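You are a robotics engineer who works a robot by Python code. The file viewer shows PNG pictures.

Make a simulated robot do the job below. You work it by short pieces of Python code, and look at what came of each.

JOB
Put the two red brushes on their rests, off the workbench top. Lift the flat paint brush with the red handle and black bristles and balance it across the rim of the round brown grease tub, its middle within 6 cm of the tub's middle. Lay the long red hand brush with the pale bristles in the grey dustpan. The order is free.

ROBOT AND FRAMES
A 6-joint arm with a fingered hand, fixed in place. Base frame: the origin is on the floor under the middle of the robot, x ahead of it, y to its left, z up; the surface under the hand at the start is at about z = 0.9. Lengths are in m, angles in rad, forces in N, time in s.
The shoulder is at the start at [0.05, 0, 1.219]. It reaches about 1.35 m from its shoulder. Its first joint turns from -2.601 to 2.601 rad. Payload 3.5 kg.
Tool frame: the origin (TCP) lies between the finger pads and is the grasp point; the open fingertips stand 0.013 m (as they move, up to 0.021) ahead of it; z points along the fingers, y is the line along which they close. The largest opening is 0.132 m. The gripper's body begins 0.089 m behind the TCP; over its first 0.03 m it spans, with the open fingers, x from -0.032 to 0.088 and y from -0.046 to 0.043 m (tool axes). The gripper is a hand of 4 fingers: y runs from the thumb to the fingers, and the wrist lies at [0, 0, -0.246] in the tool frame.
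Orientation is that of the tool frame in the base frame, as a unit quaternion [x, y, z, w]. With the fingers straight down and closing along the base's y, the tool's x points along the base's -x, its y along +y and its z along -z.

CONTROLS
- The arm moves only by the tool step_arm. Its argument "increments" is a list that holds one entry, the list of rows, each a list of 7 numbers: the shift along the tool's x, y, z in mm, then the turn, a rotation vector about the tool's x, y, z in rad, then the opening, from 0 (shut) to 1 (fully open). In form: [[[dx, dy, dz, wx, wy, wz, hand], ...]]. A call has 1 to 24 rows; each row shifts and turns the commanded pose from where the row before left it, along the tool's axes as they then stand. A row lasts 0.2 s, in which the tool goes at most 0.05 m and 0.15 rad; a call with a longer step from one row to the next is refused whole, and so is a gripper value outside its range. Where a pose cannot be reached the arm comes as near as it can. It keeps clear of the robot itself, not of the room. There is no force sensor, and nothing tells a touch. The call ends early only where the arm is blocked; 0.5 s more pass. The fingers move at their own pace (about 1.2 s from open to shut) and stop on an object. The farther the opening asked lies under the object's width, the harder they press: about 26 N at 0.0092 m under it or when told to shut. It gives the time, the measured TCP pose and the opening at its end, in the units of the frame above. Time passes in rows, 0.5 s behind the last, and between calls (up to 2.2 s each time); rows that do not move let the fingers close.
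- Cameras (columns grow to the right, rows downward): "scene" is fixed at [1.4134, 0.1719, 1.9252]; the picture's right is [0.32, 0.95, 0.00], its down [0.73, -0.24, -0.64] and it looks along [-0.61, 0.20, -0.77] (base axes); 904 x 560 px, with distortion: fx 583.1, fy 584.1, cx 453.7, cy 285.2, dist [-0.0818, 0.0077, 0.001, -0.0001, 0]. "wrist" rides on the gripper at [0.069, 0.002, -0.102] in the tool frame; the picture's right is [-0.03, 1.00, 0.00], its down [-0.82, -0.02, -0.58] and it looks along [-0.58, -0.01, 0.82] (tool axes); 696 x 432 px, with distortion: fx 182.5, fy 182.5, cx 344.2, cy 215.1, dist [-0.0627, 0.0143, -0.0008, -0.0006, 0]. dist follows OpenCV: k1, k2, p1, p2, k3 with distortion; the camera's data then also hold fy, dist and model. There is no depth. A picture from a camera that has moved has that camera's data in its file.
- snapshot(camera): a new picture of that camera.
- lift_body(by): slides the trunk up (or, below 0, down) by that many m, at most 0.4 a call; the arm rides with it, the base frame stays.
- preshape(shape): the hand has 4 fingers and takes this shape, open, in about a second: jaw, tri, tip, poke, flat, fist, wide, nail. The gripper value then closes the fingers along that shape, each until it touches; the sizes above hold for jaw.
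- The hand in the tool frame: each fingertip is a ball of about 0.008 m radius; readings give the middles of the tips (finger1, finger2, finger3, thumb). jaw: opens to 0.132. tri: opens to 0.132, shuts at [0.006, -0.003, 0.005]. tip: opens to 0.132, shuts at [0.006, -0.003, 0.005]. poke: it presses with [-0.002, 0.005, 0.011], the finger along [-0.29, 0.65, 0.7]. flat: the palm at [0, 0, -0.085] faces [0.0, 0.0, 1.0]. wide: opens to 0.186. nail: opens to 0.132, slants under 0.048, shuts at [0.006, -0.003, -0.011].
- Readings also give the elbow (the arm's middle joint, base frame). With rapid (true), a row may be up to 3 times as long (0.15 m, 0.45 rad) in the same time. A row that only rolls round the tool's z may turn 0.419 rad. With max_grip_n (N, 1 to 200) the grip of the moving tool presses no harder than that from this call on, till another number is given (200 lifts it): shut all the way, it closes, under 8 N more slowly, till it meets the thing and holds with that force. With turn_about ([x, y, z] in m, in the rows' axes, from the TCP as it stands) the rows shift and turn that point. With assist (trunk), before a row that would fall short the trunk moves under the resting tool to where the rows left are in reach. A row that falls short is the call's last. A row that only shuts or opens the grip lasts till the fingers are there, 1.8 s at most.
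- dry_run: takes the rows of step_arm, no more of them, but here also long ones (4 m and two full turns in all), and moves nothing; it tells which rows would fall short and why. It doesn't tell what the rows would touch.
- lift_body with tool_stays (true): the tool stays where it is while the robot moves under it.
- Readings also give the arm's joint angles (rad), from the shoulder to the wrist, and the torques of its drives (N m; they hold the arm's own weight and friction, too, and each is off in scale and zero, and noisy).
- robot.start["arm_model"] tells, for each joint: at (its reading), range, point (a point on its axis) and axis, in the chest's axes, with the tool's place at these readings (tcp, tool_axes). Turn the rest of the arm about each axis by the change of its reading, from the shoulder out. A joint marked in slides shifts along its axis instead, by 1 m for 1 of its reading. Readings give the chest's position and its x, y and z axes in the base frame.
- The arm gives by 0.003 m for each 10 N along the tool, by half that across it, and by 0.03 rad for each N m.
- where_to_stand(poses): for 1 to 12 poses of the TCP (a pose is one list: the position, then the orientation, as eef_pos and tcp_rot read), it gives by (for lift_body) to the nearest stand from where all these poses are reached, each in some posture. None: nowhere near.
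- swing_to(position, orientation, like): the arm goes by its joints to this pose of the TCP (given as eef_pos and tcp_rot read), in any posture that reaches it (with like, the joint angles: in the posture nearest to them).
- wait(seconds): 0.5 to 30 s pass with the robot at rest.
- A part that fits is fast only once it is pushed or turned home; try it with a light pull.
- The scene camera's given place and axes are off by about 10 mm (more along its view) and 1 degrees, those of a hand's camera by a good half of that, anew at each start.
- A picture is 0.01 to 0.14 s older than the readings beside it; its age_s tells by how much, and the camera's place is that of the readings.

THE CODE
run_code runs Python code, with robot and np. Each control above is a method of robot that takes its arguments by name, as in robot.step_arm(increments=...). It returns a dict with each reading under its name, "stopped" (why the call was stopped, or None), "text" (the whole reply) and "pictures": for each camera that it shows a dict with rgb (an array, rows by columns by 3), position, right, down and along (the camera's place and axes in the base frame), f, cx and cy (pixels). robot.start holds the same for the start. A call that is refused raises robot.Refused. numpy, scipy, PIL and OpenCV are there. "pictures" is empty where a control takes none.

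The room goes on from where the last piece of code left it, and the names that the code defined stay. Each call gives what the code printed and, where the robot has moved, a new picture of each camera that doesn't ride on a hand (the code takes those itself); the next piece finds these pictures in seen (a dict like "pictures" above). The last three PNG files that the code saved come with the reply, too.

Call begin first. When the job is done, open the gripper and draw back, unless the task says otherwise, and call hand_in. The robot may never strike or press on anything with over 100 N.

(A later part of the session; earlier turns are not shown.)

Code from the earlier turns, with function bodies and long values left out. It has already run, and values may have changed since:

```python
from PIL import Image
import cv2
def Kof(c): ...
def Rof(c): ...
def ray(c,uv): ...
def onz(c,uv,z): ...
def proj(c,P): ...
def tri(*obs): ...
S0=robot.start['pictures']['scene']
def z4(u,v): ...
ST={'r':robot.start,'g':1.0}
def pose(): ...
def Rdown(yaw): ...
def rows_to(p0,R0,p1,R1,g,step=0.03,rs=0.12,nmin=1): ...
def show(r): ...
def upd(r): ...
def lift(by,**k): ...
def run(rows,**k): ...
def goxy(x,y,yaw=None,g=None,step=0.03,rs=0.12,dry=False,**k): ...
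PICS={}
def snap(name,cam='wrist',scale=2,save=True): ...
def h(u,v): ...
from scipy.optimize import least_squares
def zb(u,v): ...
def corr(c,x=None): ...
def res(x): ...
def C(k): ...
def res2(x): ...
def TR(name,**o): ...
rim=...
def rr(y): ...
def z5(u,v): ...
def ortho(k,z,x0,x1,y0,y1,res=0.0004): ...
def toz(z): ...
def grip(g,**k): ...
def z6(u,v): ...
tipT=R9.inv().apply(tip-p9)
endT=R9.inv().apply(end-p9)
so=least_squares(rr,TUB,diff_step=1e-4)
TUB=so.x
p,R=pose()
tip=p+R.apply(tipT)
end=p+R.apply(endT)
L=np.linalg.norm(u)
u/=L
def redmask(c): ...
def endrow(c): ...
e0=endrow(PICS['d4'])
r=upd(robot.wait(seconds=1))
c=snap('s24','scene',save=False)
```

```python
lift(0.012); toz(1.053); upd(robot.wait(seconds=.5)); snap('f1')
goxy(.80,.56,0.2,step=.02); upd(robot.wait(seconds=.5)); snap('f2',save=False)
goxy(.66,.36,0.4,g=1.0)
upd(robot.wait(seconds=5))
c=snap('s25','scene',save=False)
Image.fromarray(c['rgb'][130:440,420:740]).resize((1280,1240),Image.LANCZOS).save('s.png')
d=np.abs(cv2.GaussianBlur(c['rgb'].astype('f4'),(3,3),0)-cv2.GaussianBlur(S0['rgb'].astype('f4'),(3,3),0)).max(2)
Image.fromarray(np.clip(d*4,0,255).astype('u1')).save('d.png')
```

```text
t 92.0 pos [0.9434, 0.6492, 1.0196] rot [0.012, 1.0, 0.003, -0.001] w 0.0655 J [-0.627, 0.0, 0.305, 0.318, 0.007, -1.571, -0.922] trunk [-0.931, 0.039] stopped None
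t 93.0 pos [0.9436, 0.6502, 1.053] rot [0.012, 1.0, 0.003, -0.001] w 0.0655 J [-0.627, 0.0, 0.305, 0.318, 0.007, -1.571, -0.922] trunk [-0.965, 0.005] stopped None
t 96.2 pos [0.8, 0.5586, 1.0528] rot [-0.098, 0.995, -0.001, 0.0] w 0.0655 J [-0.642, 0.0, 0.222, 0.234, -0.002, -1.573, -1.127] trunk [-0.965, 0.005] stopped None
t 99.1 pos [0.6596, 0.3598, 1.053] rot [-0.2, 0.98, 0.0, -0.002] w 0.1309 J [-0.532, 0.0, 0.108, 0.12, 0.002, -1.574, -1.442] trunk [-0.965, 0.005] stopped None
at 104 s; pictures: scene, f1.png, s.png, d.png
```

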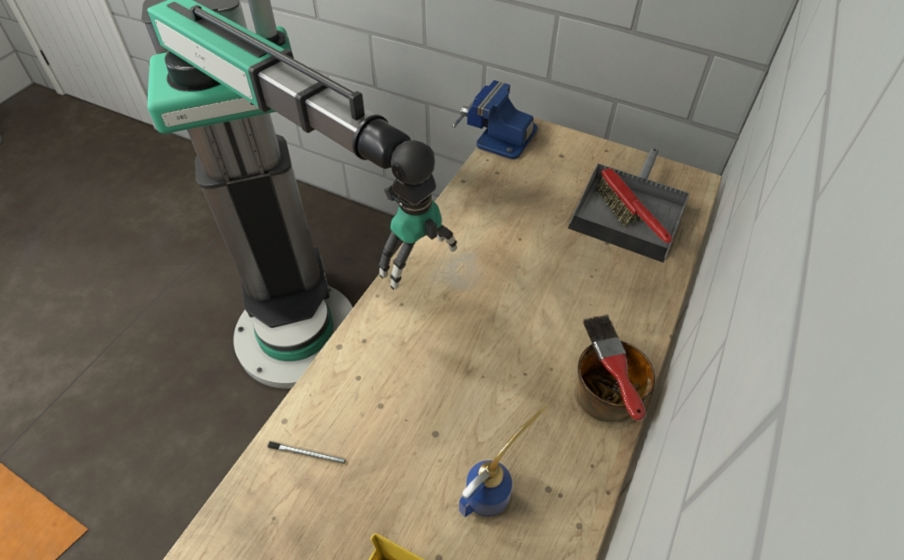

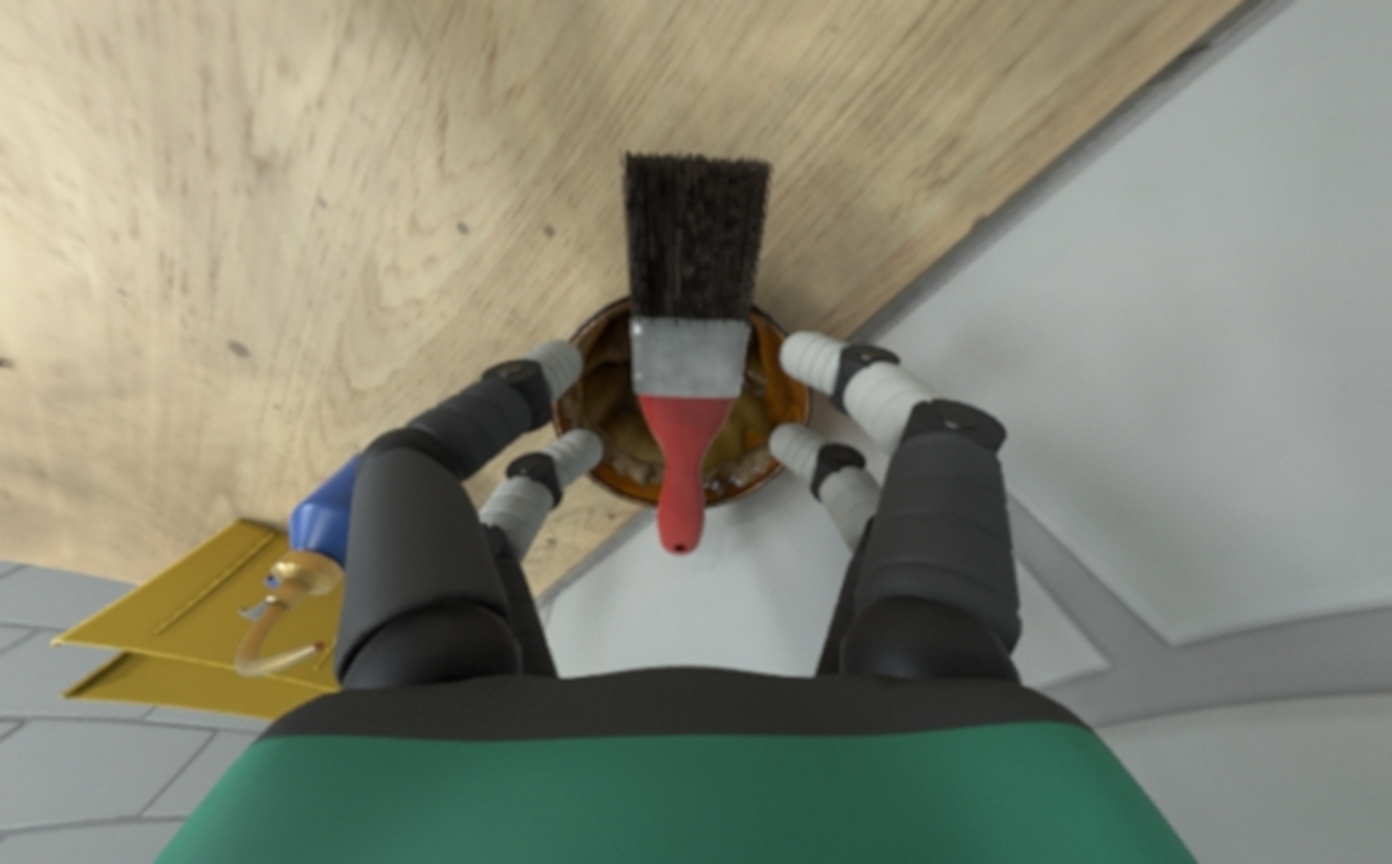

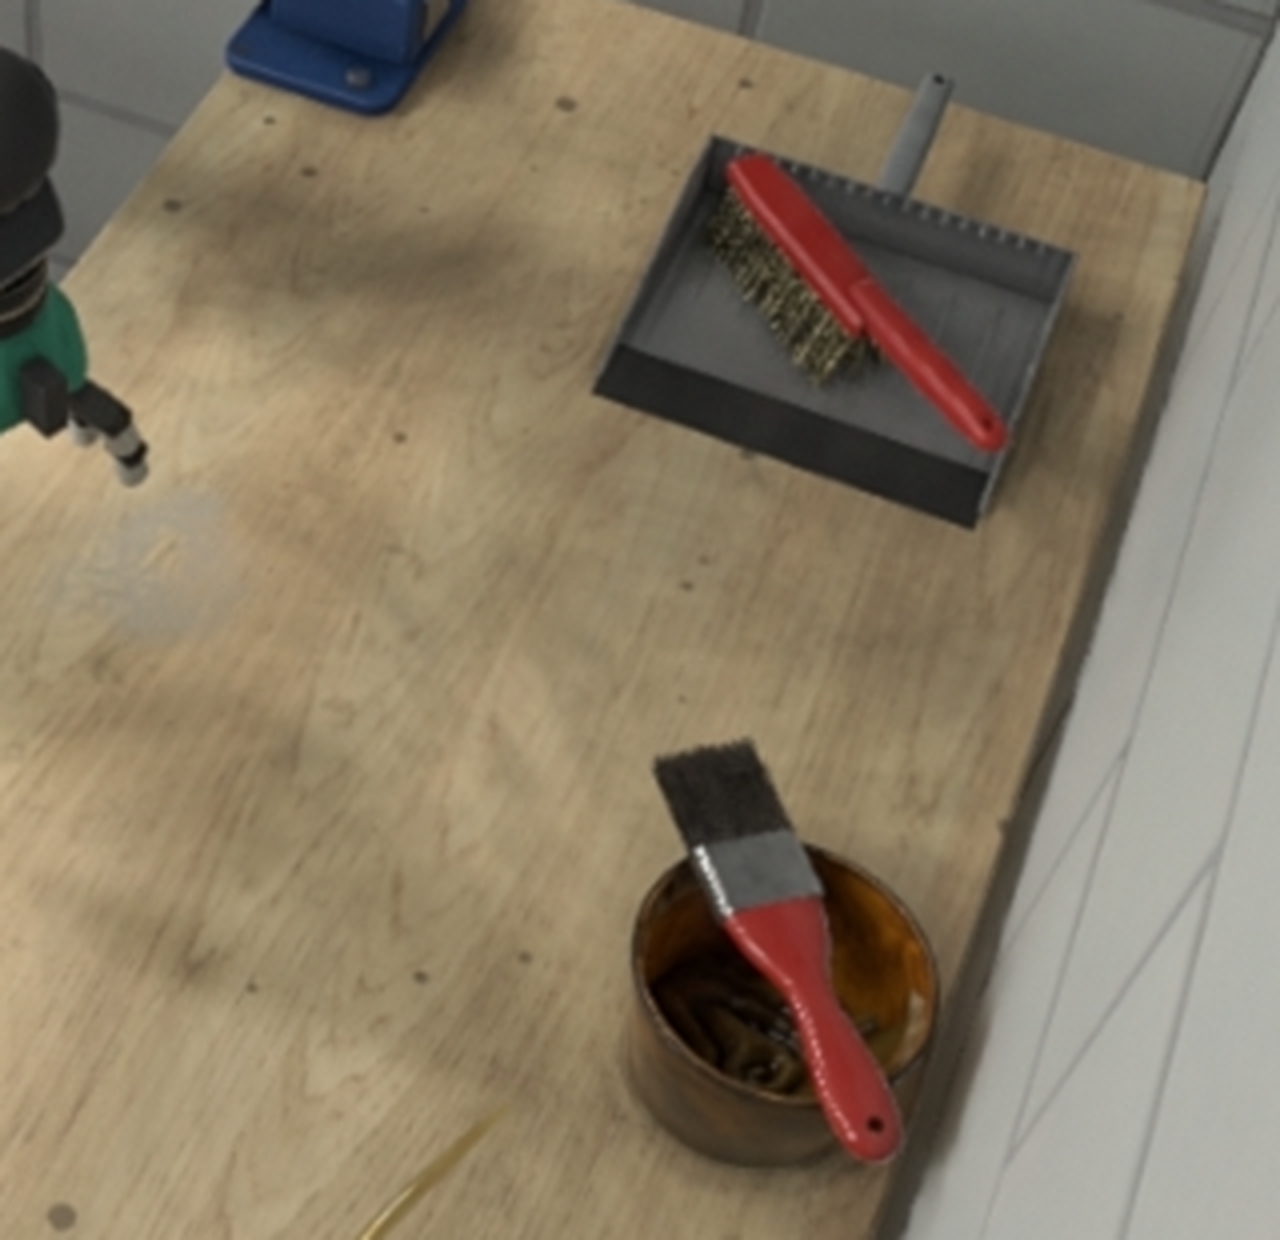

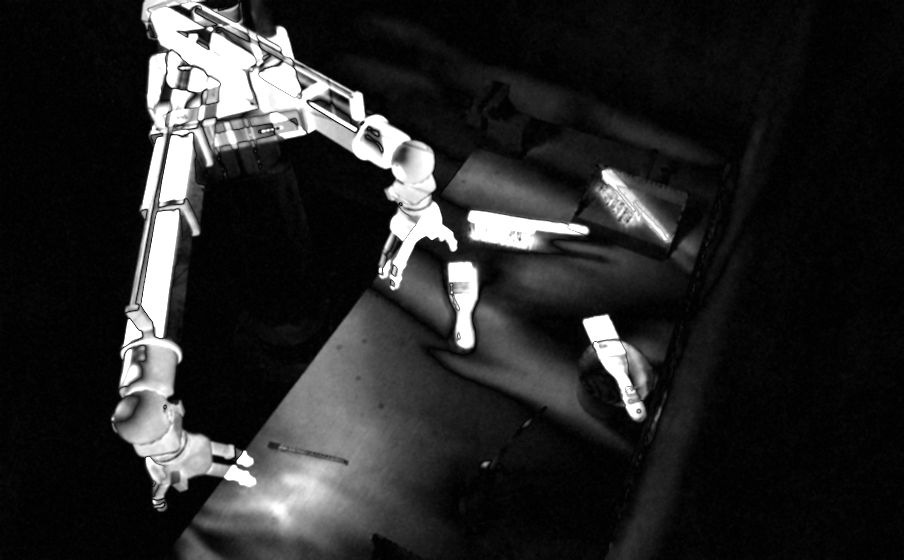

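```python
a=TR('tip L',s25=z4(656,763),f1=h(626,154)); b=TR('tip R',s25=z4(750,741),f1=h(771,163)); e=TR('end',s25=z4(882,1160),f1=h(679,553))
m=((a+b)/2+e)/2; print('middle',m,'offset',np.linalg.norm(m[:2]-TUB[:2]))
```

```text
tip L [0.8652 0.6342 0.9977] [0.0015, 0.0015]
tip R [0.8692 0.6852 0.9982] [0.0001, 0.0001]
end [1.0898 0.6369 0.9992] [0.0007, 0.0007]
middle [0.9785 0.6483 0.9986] offset 0.006037317301483481
at 104 s; pictures: none, as the robot has not moved
```

Request:
hand_in()

```text
Handed in.
```

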